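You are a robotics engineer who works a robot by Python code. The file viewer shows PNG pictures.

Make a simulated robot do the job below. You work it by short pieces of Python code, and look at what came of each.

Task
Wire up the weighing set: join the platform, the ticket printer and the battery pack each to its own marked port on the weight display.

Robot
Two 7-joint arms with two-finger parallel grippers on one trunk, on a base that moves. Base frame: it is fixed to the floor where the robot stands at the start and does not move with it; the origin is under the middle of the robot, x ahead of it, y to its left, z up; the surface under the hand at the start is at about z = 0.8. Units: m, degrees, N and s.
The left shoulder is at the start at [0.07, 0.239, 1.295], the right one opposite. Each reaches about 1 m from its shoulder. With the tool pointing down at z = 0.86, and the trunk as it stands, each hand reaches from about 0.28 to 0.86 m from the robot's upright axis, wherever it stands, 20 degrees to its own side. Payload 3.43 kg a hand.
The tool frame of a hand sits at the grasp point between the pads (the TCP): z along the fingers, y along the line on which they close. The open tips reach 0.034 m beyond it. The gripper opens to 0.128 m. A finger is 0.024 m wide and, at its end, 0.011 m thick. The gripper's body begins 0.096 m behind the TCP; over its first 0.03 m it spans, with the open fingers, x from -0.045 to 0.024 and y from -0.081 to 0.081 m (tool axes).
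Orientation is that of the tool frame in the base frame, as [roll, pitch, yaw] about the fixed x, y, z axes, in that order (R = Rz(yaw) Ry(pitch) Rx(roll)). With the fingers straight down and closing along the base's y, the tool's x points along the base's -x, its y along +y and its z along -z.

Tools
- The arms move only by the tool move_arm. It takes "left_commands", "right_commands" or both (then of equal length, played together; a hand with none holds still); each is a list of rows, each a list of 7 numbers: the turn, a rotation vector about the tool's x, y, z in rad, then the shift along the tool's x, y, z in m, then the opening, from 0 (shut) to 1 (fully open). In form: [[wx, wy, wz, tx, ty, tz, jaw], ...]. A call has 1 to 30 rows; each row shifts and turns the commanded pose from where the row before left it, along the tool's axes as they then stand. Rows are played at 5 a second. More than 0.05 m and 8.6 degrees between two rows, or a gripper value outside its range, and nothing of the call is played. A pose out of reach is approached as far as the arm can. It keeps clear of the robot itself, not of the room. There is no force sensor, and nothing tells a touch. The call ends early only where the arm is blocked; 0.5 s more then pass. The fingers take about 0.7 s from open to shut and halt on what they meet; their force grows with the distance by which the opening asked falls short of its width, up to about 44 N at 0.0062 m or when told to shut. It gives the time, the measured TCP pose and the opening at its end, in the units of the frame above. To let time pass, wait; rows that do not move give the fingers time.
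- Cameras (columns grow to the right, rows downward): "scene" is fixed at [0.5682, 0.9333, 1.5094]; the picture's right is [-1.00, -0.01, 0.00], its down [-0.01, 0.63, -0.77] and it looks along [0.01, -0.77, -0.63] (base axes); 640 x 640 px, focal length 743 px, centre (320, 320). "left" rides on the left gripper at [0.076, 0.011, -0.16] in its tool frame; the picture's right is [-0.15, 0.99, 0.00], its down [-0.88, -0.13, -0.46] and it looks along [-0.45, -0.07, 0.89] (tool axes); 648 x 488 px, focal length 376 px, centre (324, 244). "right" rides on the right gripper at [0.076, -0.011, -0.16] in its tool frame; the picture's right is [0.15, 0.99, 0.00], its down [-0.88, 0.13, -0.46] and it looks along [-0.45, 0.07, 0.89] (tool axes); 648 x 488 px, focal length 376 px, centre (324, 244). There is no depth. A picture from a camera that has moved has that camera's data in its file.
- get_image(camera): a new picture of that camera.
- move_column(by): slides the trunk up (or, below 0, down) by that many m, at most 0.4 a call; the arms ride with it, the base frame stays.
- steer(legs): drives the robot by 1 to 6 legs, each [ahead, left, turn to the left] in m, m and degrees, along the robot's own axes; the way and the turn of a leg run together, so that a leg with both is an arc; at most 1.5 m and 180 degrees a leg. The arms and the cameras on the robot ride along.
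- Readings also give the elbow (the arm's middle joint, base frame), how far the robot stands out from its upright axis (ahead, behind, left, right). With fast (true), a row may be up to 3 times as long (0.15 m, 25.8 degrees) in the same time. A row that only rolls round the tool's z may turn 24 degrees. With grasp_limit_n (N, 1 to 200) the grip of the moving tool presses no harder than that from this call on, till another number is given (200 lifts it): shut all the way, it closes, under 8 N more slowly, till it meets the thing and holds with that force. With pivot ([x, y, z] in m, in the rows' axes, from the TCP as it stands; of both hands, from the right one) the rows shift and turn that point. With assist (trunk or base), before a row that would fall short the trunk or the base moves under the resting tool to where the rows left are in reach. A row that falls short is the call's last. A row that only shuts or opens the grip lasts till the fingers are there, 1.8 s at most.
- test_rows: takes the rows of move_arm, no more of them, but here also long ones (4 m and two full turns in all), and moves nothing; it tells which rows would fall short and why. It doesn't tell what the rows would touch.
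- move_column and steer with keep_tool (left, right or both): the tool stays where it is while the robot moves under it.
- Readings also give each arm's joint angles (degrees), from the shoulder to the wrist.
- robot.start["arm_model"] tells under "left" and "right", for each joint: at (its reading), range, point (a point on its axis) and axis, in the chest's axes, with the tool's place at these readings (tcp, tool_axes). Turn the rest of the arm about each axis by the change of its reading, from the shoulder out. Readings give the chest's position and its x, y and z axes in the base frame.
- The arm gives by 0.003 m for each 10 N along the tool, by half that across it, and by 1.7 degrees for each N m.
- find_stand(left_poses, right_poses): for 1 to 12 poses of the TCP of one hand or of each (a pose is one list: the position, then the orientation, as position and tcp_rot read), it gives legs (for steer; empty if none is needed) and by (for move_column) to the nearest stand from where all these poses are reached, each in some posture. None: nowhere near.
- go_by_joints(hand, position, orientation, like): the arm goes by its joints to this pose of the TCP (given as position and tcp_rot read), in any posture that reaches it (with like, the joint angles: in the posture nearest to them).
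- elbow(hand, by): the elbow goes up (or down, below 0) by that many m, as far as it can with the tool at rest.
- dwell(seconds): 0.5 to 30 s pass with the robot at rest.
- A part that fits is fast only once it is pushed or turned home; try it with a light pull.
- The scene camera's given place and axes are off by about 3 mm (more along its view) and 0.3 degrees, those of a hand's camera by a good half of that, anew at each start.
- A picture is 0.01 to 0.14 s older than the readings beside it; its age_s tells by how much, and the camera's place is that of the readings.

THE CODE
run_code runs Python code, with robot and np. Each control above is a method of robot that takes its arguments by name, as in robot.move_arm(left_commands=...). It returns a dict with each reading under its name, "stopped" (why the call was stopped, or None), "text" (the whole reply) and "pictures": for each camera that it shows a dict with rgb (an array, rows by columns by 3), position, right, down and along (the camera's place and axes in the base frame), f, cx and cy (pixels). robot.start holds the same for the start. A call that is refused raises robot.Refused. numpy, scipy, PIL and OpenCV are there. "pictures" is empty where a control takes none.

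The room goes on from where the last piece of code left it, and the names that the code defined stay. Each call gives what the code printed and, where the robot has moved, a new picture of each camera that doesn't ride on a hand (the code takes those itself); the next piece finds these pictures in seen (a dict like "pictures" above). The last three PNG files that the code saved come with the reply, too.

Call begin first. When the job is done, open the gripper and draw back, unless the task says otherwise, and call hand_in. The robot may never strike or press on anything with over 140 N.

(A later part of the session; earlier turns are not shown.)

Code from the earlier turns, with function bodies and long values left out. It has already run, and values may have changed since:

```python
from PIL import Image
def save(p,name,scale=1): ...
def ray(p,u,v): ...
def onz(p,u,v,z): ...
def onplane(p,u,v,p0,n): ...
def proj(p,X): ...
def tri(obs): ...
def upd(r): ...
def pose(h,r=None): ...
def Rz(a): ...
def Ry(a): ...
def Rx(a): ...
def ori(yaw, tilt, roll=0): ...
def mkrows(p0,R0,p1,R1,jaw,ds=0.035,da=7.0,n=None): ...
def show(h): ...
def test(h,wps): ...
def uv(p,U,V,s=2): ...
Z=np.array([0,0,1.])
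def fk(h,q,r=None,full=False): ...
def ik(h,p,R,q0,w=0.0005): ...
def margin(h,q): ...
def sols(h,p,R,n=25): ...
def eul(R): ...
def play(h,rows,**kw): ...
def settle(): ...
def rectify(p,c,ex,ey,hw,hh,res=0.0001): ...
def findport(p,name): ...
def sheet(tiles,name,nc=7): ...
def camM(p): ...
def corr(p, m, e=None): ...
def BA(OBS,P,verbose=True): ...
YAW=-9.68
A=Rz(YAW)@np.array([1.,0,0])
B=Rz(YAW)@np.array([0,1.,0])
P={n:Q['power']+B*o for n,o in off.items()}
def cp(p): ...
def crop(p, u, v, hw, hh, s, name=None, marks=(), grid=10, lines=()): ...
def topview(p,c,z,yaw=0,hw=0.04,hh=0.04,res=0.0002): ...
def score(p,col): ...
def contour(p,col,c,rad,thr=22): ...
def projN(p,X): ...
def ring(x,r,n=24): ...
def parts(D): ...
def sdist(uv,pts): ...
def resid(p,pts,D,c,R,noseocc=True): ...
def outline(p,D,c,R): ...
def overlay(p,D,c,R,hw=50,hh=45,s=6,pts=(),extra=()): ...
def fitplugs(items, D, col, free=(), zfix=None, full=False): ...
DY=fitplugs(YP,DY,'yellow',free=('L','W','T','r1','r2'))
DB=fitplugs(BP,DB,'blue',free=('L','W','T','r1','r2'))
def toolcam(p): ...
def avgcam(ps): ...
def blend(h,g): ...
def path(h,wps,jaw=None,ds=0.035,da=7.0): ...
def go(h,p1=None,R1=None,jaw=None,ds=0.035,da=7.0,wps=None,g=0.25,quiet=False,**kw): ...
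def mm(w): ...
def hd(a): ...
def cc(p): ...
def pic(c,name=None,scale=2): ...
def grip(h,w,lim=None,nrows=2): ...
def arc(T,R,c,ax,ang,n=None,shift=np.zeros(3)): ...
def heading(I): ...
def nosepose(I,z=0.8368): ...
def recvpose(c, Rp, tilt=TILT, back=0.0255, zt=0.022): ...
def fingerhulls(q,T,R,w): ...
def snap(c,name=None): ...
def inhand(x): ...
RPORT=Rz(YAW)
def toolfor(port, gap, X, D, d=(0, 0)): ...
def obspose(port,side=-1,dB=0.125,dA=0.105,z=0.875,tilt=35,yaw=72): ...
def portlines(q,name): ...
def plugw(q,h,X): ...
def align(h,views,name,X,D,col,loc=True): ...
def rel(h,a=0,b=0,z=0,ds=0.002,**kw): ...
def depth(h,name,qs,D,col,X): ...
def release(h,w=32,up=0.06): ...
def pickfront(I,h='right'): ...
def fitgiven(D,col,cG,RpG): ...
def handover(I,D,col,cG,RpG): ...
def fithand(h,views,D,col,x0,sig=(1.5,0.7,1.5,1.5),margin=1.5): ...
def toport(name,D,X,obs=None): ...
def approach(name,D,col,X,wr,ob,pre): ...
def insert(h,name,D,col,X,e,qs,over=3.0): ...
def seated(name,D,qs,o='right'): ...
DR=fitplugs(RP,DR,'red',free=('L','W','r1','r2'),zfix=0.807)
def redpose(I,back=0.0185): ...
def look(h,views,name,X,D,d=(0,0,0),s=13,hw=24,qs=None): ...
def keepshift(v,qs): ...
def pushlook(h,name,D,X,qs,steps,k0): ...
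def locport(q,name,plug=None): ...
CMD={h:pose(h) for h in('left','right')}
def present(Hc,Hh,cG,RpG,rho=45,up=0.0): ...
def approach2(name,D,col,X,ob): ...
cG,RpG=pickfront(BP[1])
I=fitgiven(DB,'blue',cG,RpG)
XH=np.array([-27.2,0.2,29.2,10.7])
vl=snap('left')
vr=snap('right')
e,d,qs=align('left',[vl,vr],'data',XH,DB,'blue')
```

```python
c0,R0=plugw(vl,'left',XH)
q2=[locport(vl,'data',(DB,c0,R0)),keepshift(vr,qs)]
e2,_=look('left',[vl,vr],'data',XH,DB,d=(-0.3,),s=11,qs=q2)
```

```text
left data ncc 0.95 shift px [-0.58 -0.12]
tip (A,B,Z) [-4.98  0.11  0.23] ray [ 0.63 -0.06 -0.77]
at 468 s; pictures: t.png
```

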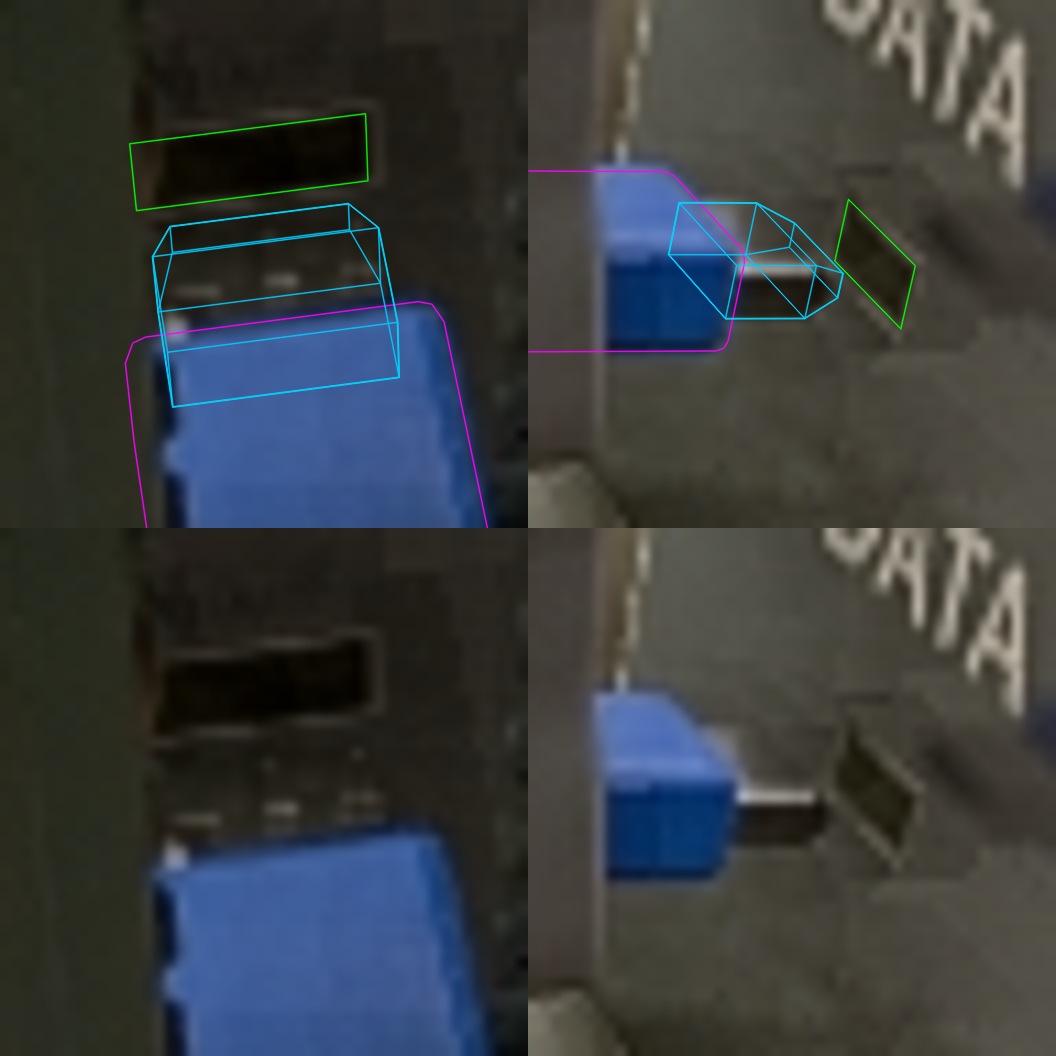

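```python
kc=pushlook('left','data',DB,XH,q2,(5.5,3,3),-15.0)
```

```text
err mm (A,B,Z) [ 0.  -0.1 -0. ] deg [ 0.01  0.05 -0.12] open 0.0159
  err mm (A,B,Z) [-0.9  0.6 -0.8] deg [ 0.01  0.05 -0.22] open 0.0159
  err mm (A,B,Z) [-3.3 -0.2 -1.3] deg [0.06 0.35 0.18] open 0.0159
at 473 s; pictures: scene, t.png
```

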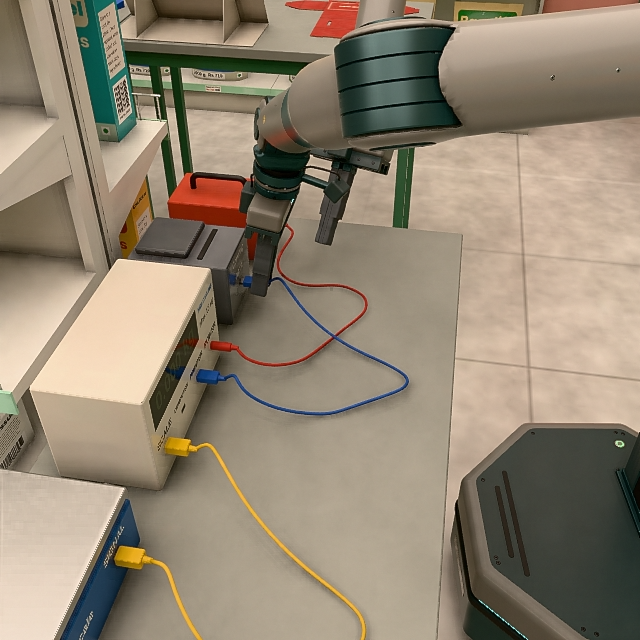

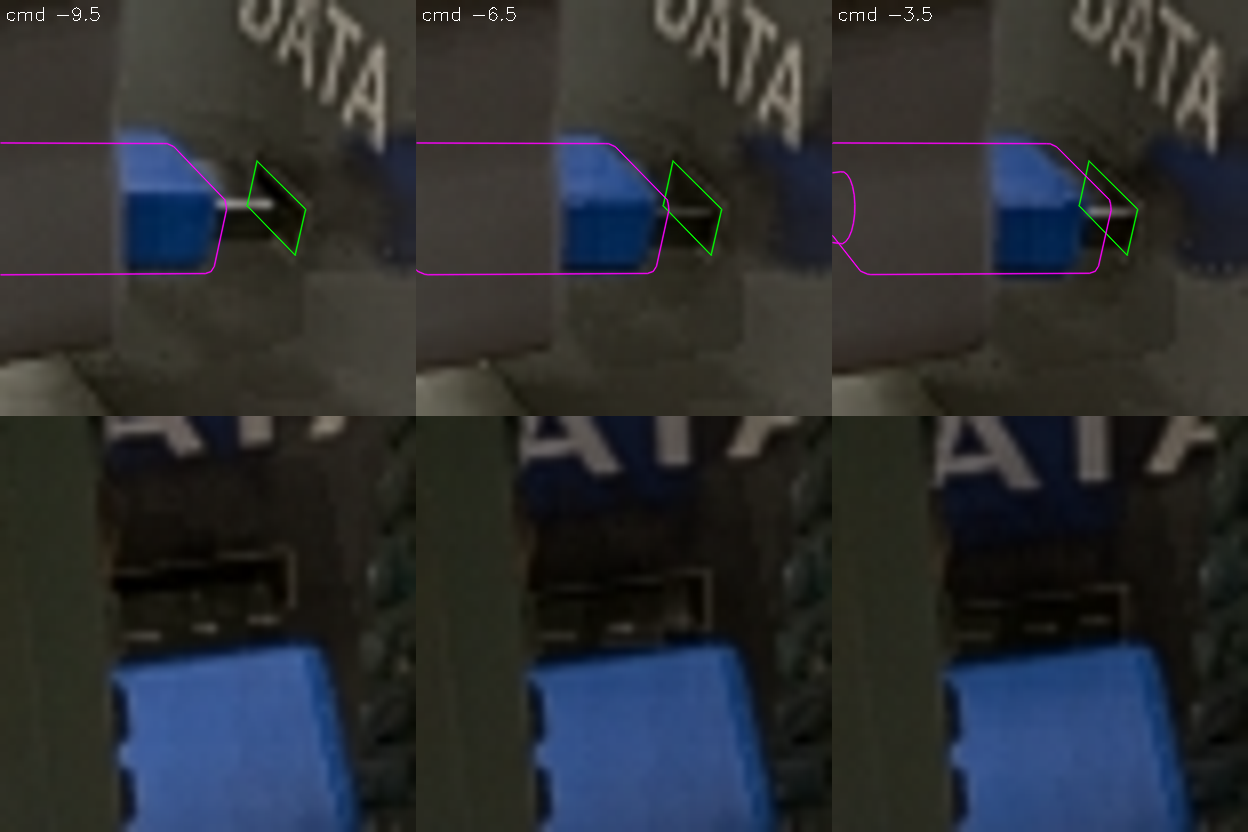

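```python
rel('left',0,0,-0.6)
kc=pushlook('left','data',DB,XH,q2,(2.5,2.5,2,1.7),kc)
```

```text
err mm (A,B,Z) [-1.9  0.2  0.1] deg [0.04 0.25 0.18] open 0.0159
  err mm (A,B,Z) [-4.1 -0.4  1.3] deg [0.06 0.35 0.18] open 0.0159
  err mm (A,B,Z) [-4.9  0.3 -0.4] deg [0.16 0.33 0.3 ] open 0.0159
  err mm (A,B,Z) [-3.   0.1 -0.4] deg [0.03 0.15 0.08] open 0.0159
  err mm (A,B,Z) [-4.5  0.  -0.4] deg [0.16 0.33 0.2 ] open 0.0159
at 479 s; pictures: scene, t.png
```

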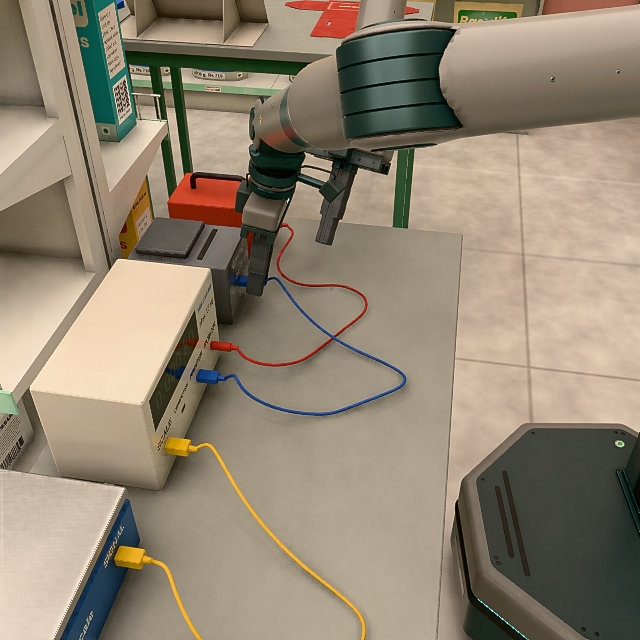

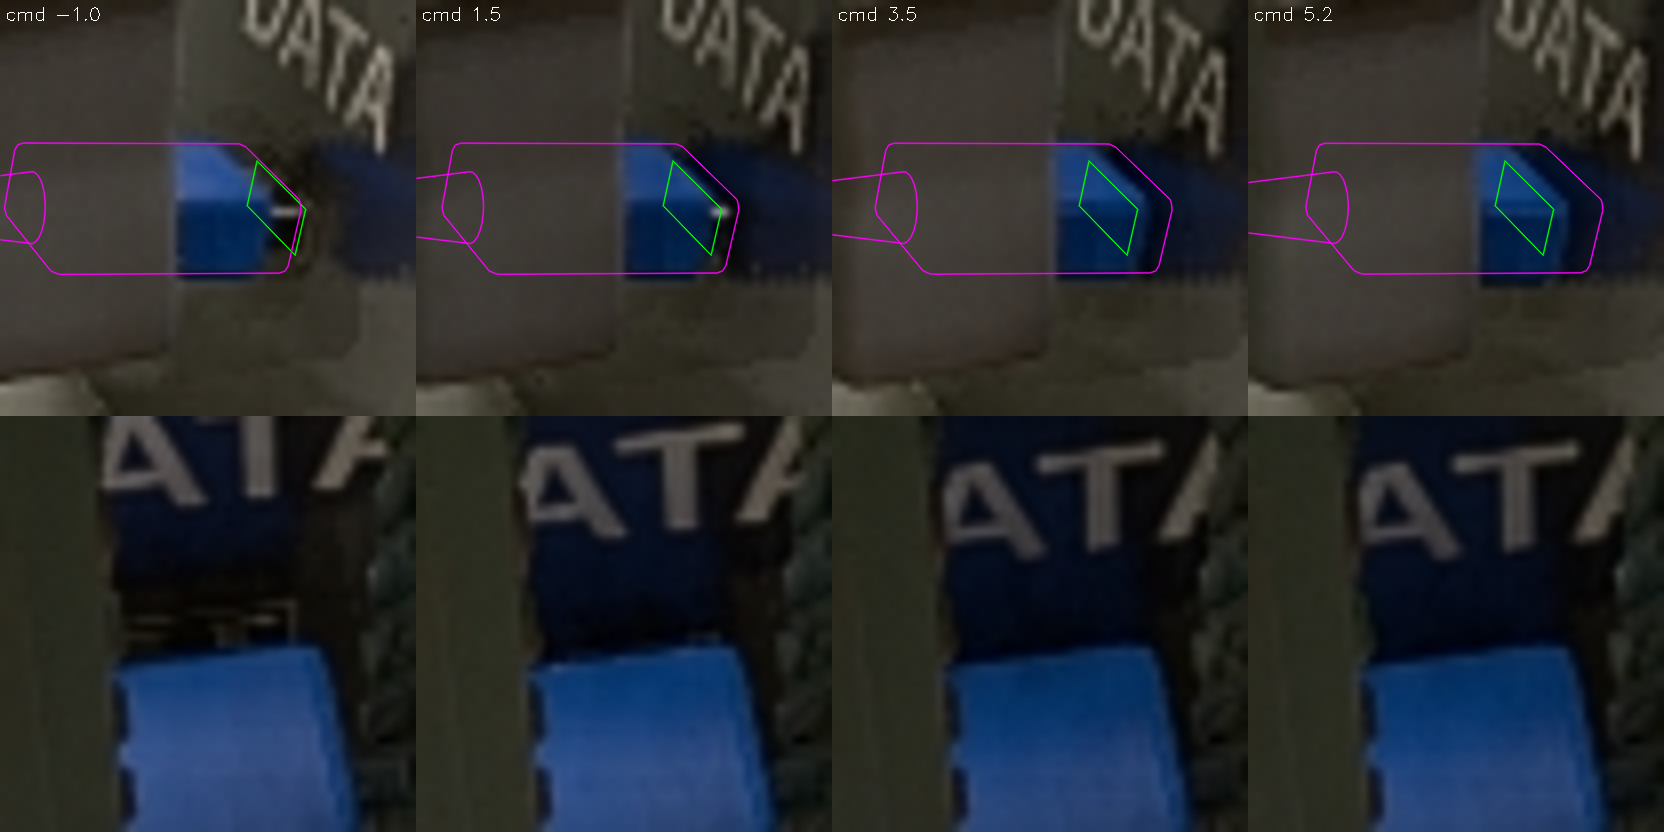

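```python
kc=pushlook('left','data',DB,XH,q2,(-4.0,-1.7,4.7,-2.9),kc)
release('left',30,0.08)
a=seated('data',DB,q2,'right');Image.fromarray(a).save('c.png');vr=snap('right','r')
```

```text
err mm (A,B,Z) [-0.7  0.1 -0.5] deg [0.01 0.05 0.08] open 0.0159
  err mm (A,B,Z) [ 0.9  0.1 -0.6] deg [-0.03 -0.15  0.08] open 0.0159
  err mm (A,B,Z) [-3.7  0.1 -0.4] deg [0.04 0.25 0.08] open 0.0159
  err mm (A,B,Z) [-0.7 -0.  -0.5] deg [0.01 0.05 0.28] open 0.0159
opening 0.03
left [0.6534, 0.0395, 0.9469] [179.9, 10.6, 170.5] open 0.03 j [95.2, 11.8, -116.0, 90.2, 84.2, -61.4, 71.6] elb [0.4971, 0.3385, 1.3216] t 488.1
  err mm (A,B,Z) [-0.7 -0.1 -0.9] deg [0.11 0.04 0.3 ] open 0.03
at 488 s; pictures: scene, t.png, c.png, r.png
```

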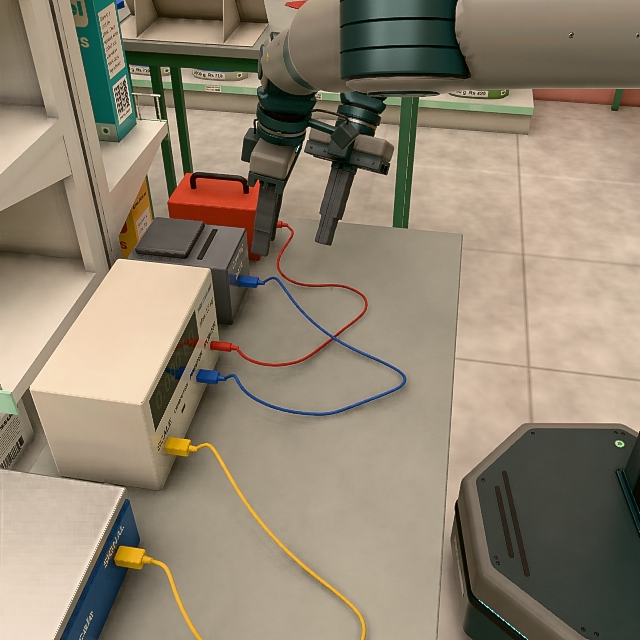

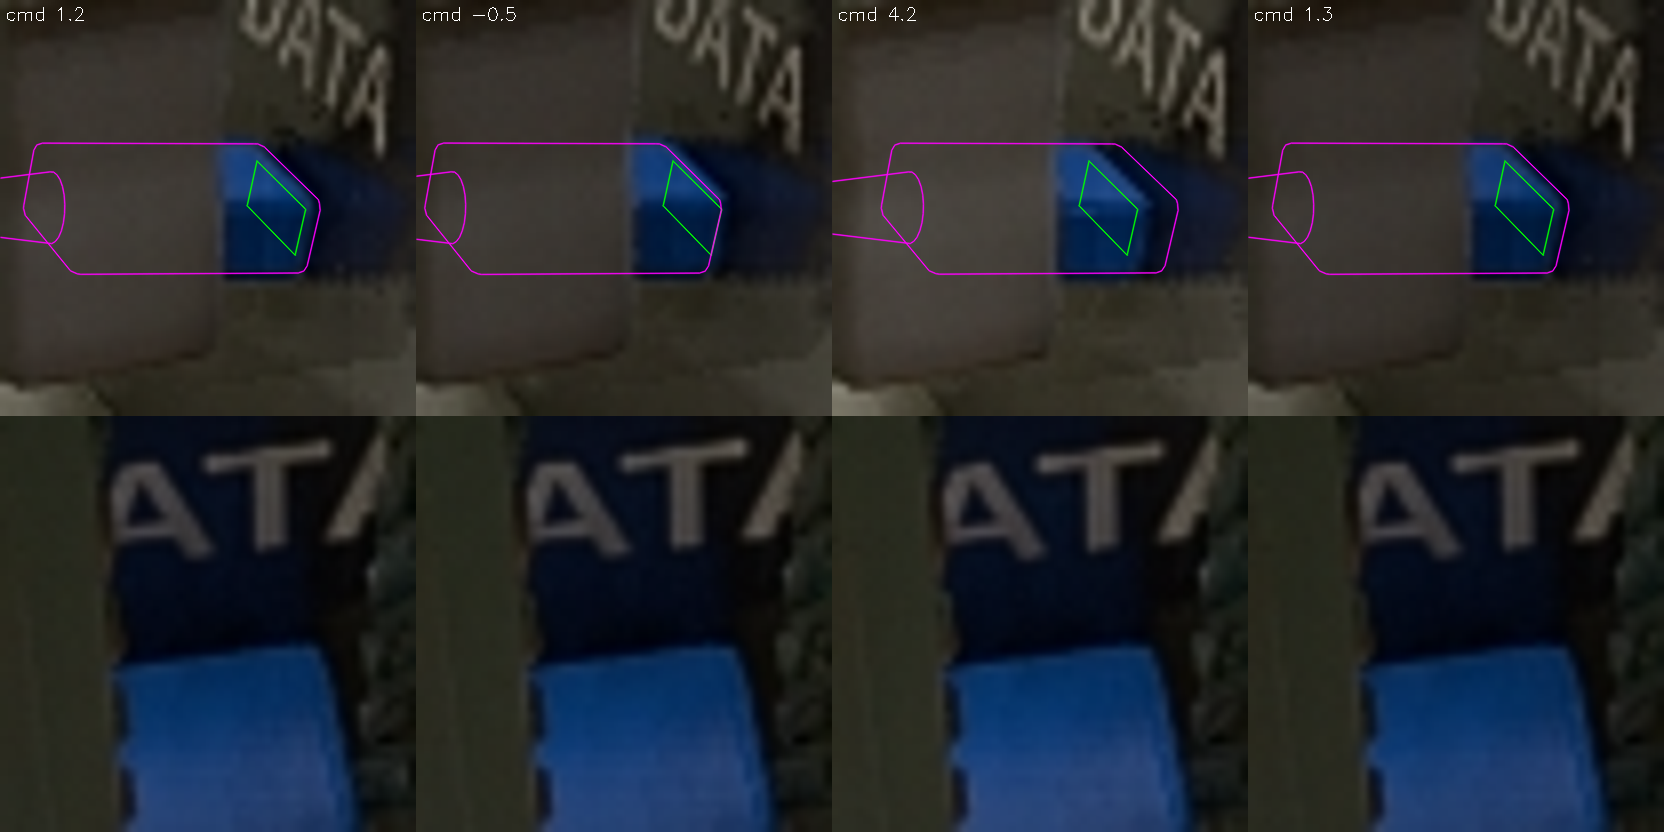

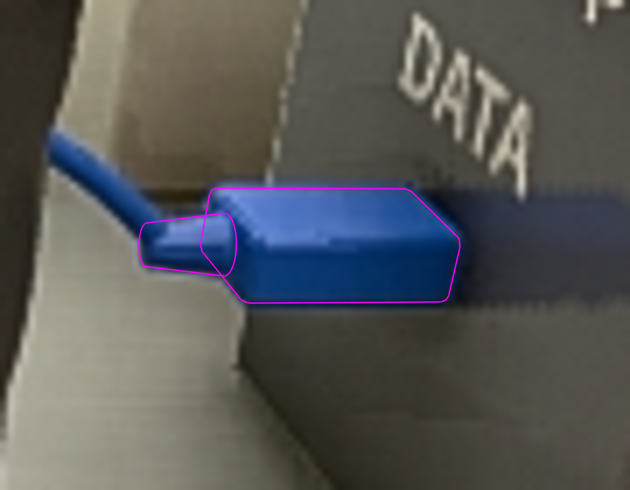

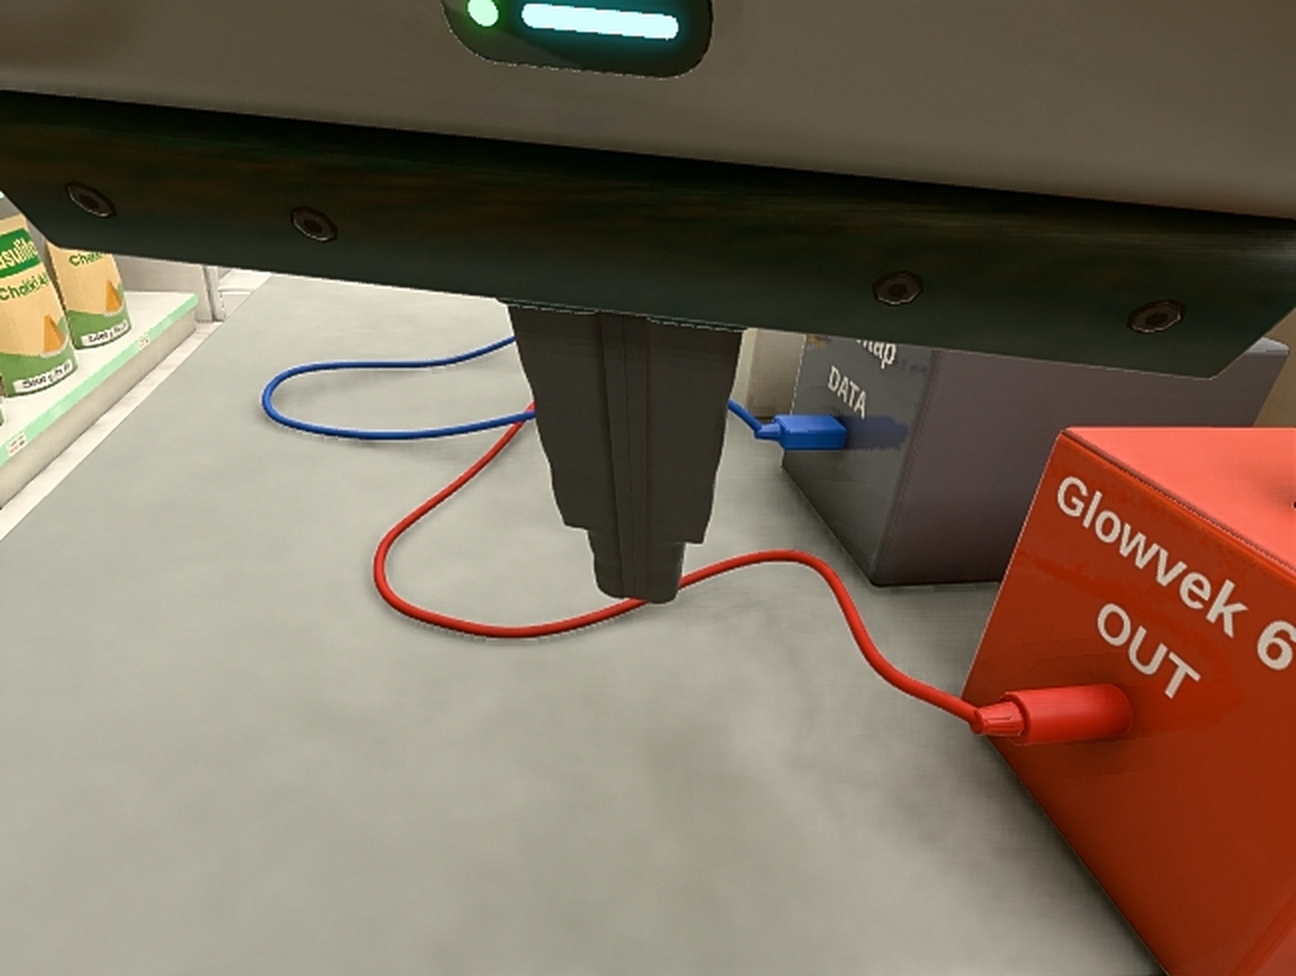

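```python
go('left',wps=[(CMD['left'][0]-0.06*A+0.03*Z,None),(P['scale']-0.12*A+0.08*B+0.11*Z,ori(YAW,15))],jaw=1.0)
go('right',wps=[(CMD['right'][0]+0.07*Z-0.03*A,ori(45,20)),((P['data']+P['out'])/2-0.11*A+0.11*Z,ori(YAW,15))])
grip('right',128);upd(robot.dwell(seconds=5));blend('left',0.5);blend('right',0.5)
def chk(q,name,D):
    u=proj(q,P[name]-A*0.014);return crop(q,u[0],u[1],30,30,6,grid=0,lines=[l for l in outline(q,D,P[name],RPORT) if l[2]==(255,0,255)])
q=snap('left');tl=[chk(q,'signal',DY),chk(q,'scale',DY)]
go('left',(P['printer']+P['power'])/2-0.11*A+0.11*Z+0.02*B,ori(YAW,15));settle();blend('left',0.3)
q=snap('left','l');tl+=[chk(q,'printer',DB),chk(q,'power',DR)]
q=snap('right','r');tl+=[chk(q,'data',DB),chk(q,'out',DR)]
sheet(tl,'t',3)
```

```text
left [0.6471, 0.458, 0.954] [-180.0, 14.9, 170.6] open 0.1277 j [100.0, 58.9, -122.2, 98.7, 82.8, -53.0, 33.2] elb [0.3186, 0.6313, 1.3218] t 492.2
  err mm (A,B,Z) [-2.6  1.  -0.8] deg [0.02 0.1  0.28] open 0.1277
right [0.5784, -0.0295, 0.9533] [-179.9, 15.0, 170.2] open 0.0 j [93.8, 22.1, -112.6, 112.4, -110.7, 72.4, -74.6] elb [0.4839, -0.3323, 1.3047] t 495.9
  err mm (A,B,Z) [ 1.6  1.4 -1.5] deg [-0.1   0.02 -0.15] open 0.0
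opening 0.1281
left [0.6228, 0.2474, 0.9543] [-180.0, 14.9, 170.7] open 0.1277 j [99.1, 39.8, -119.8, 110.8, 72.7, -58.6, 67.6] elb [0.4238, 0.531, 1.3247] t 504.4
  err mm (A,B,Z) [-1.2 -0.7 -0.5] deg [0.02 0.1  0.38] open 0.1277
at 505 s; pictures: scene, l.png, r.png, t.png
```

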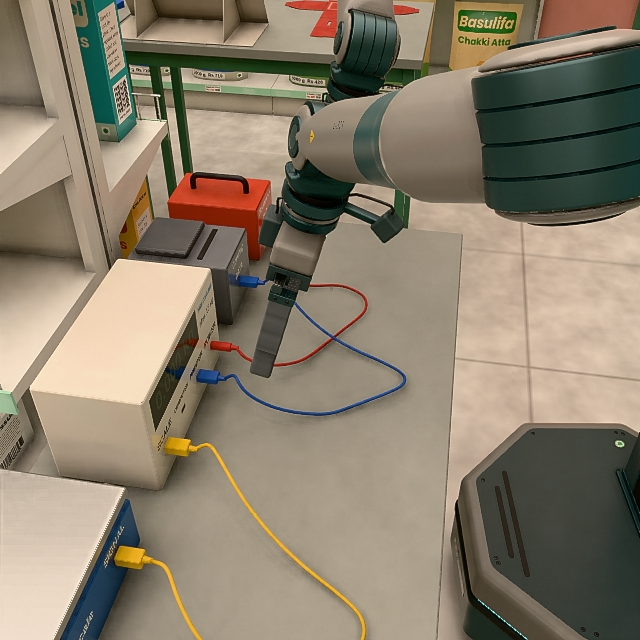

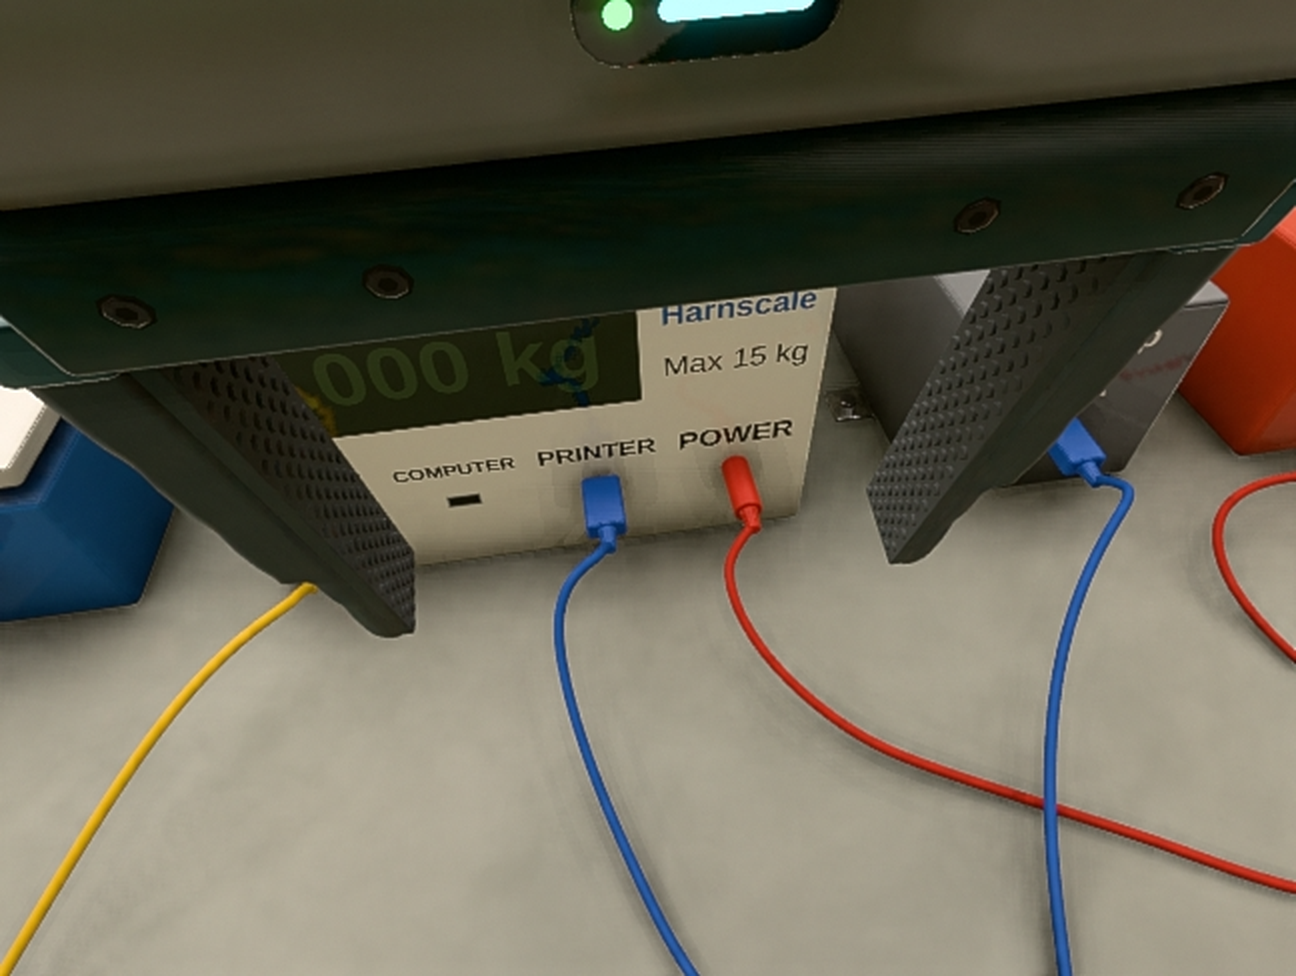

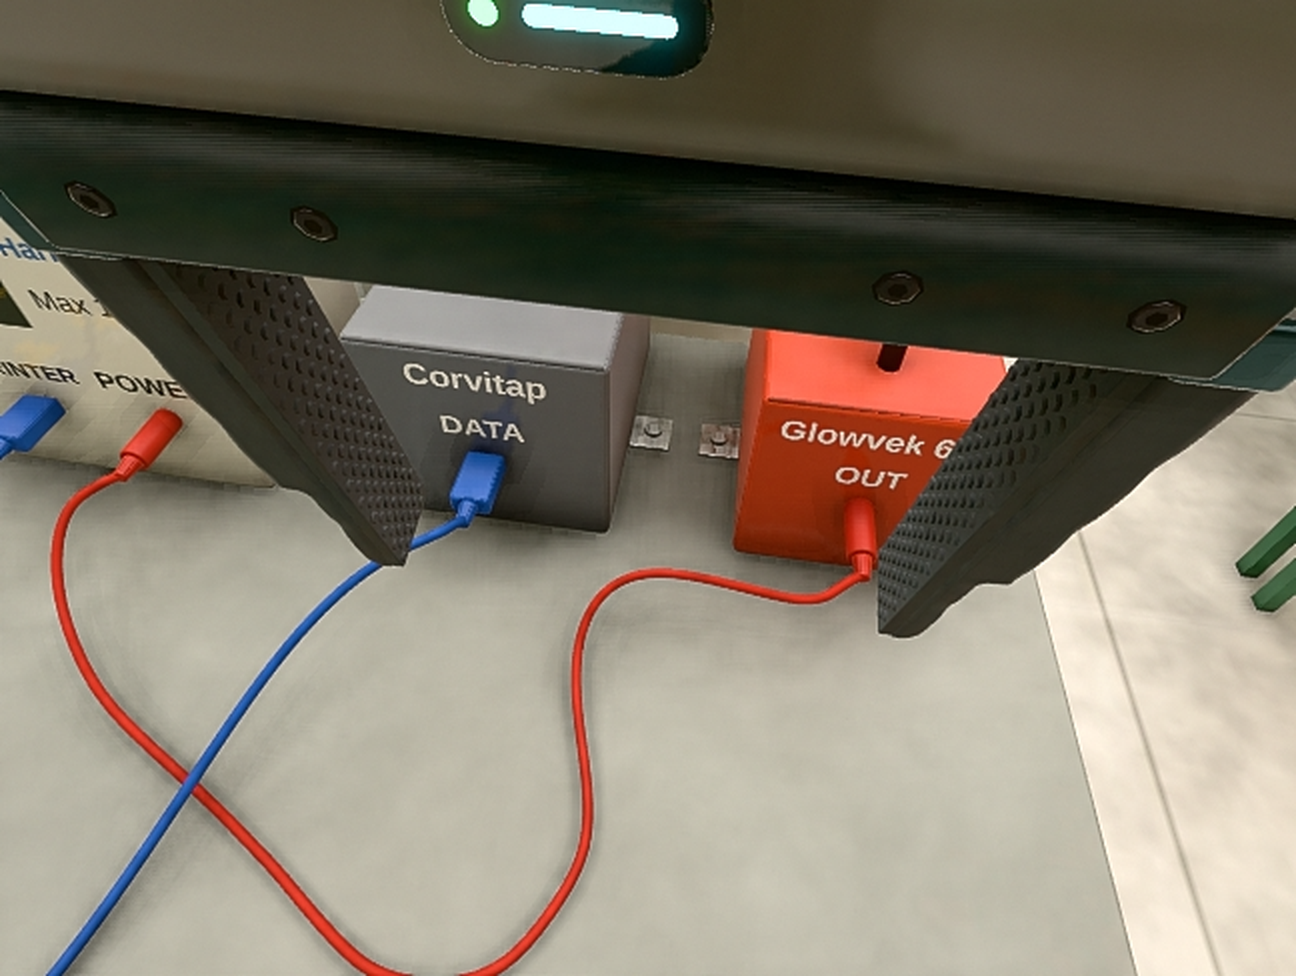

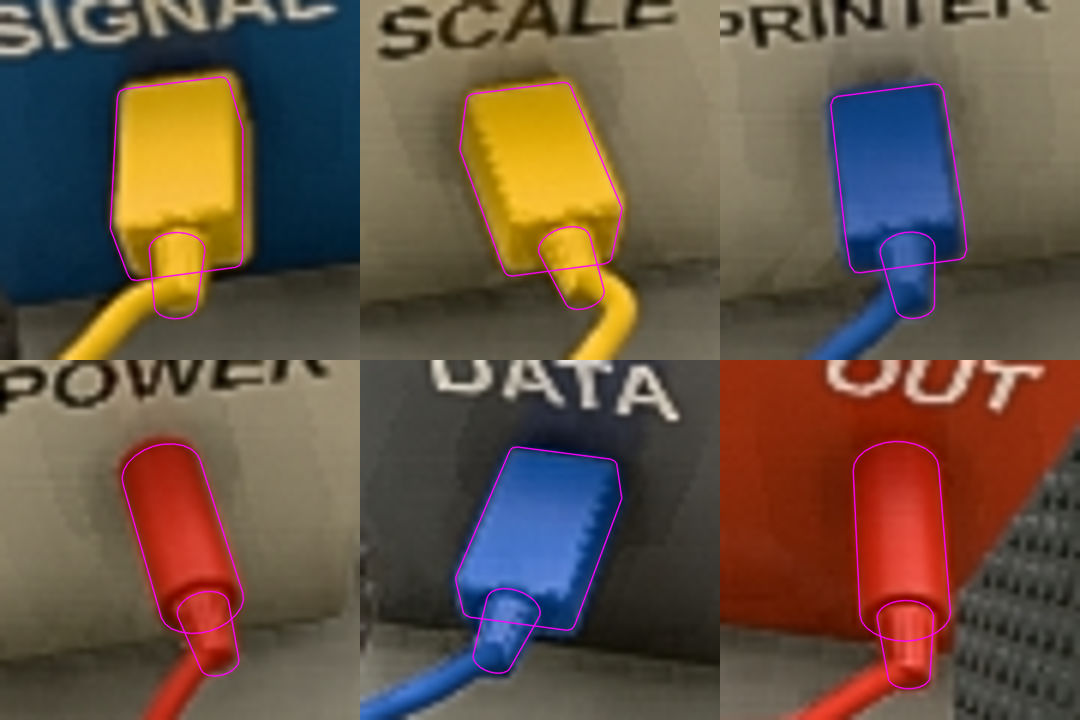

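```python
r1=go('left',[0.50,0.38,1.08],ori(YAW,10))
r2=go('right',[0.50,-0.15,1.08],ori(YAW,10))
r=robot.dwell(seconds=2)
print(r['text'])
from PIL import Image
for c in ['left','right']:
    p=robot.get_image(camera=c)['pictures'][c]
    Image.fromarray(p['rgb']).save(f'/tmp/final_{c}.png')
```

```text
left [0.4991, 0.3801, 1.0794] [-180.0, 10.4, 170.0] open 0.1277 j [117.5, 66.1, -120.0, 129.8, 86.8, -73.1, 52.6] elb [0.2609, 0.6592, 1.3725] t 506.9
  err mm (A,B,Z) [-0.9 -0.1 -0.6] deg [-0.07 -0.39 -0.32] open 0.1277
right [0.5001, -0.1499, 1.0807] [179.9, 9.9, 170.3] open 0.1281 j [107.9, 42.9, -108.3, 131.1, -94.2, 78.0, -82.9] elb [0.3935, -0.4693, 1.3868] t 508.8
  err mm (A,B,Z) [0.1 0.1 0.7] deg [ 0.11  0.08 -0.  ] open 0.1281
clock: 510.8
left_position: [0.4987, 0.3803, 1.0798]
left_tcp_rot: [179.9, 10.4, 170.0]
left_opening: 0.1277
left_joint angles: [117.7, 66.1, -120.0, 129.7, 87.1, -73.3, 52.4]
left_elbow: [0.2607, 0.661, 1.3711]
right_position: [0.5, -0.1498, 1.0809]
right_tcp_rot: [179.9, 9.9, 170.3]
right_opening: 0.1281
right_joint angles: [107.9, 42.9, -108.3, 131.0, -94.1, 78.0, -82.9]
right_elbow: [0.3935, -0.4693, 1.3868]
trunk travel left (down, up): [-0.775, 0.165]
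robot x, y, heading: [0.0022, 0.0411, -0.4]
stands out: [0.525, 0.299, 0.7, 0.585]
chest position: [0.0096, 0.0409, 1.294]
chest axes: [[1.0, -0.003, -0.0035], [0.003, 1.0, -0.0006], [0.0035, 0.0006, 1.0]]
at 511 s; pictures: scene, final_left.png, final_right.png
```

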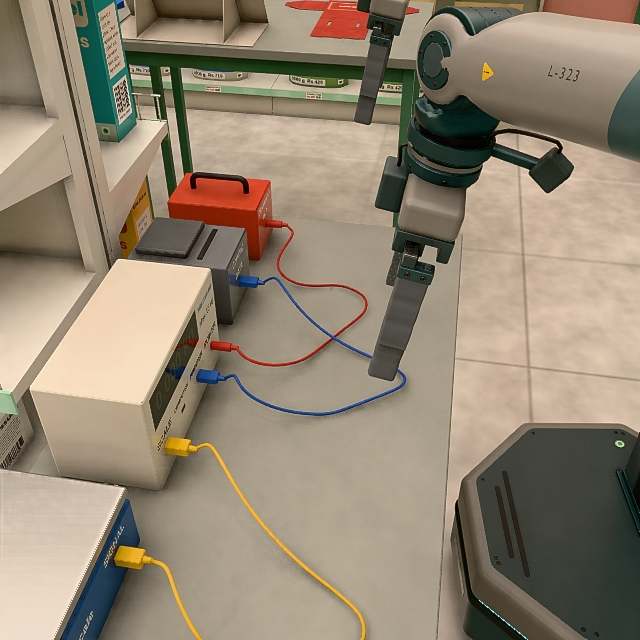

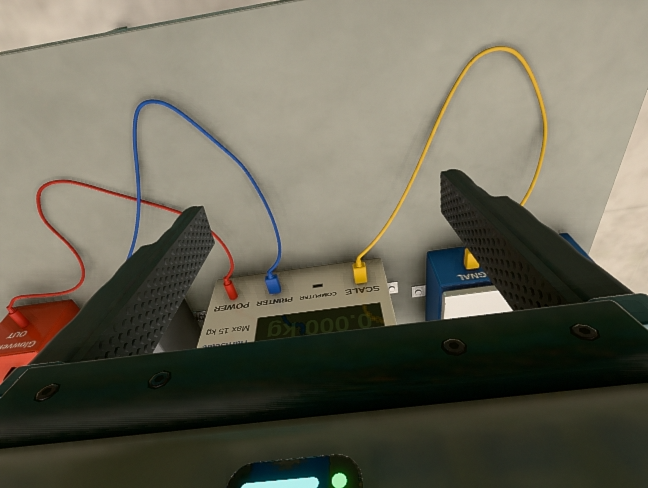

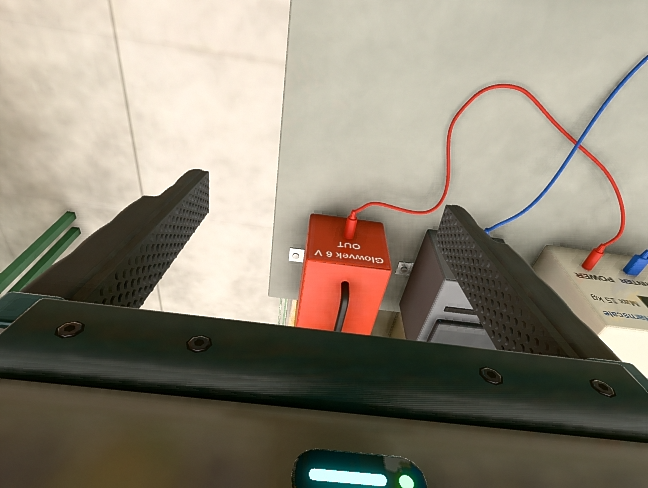

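Request:
hand_in()

```text
Handed in.
```

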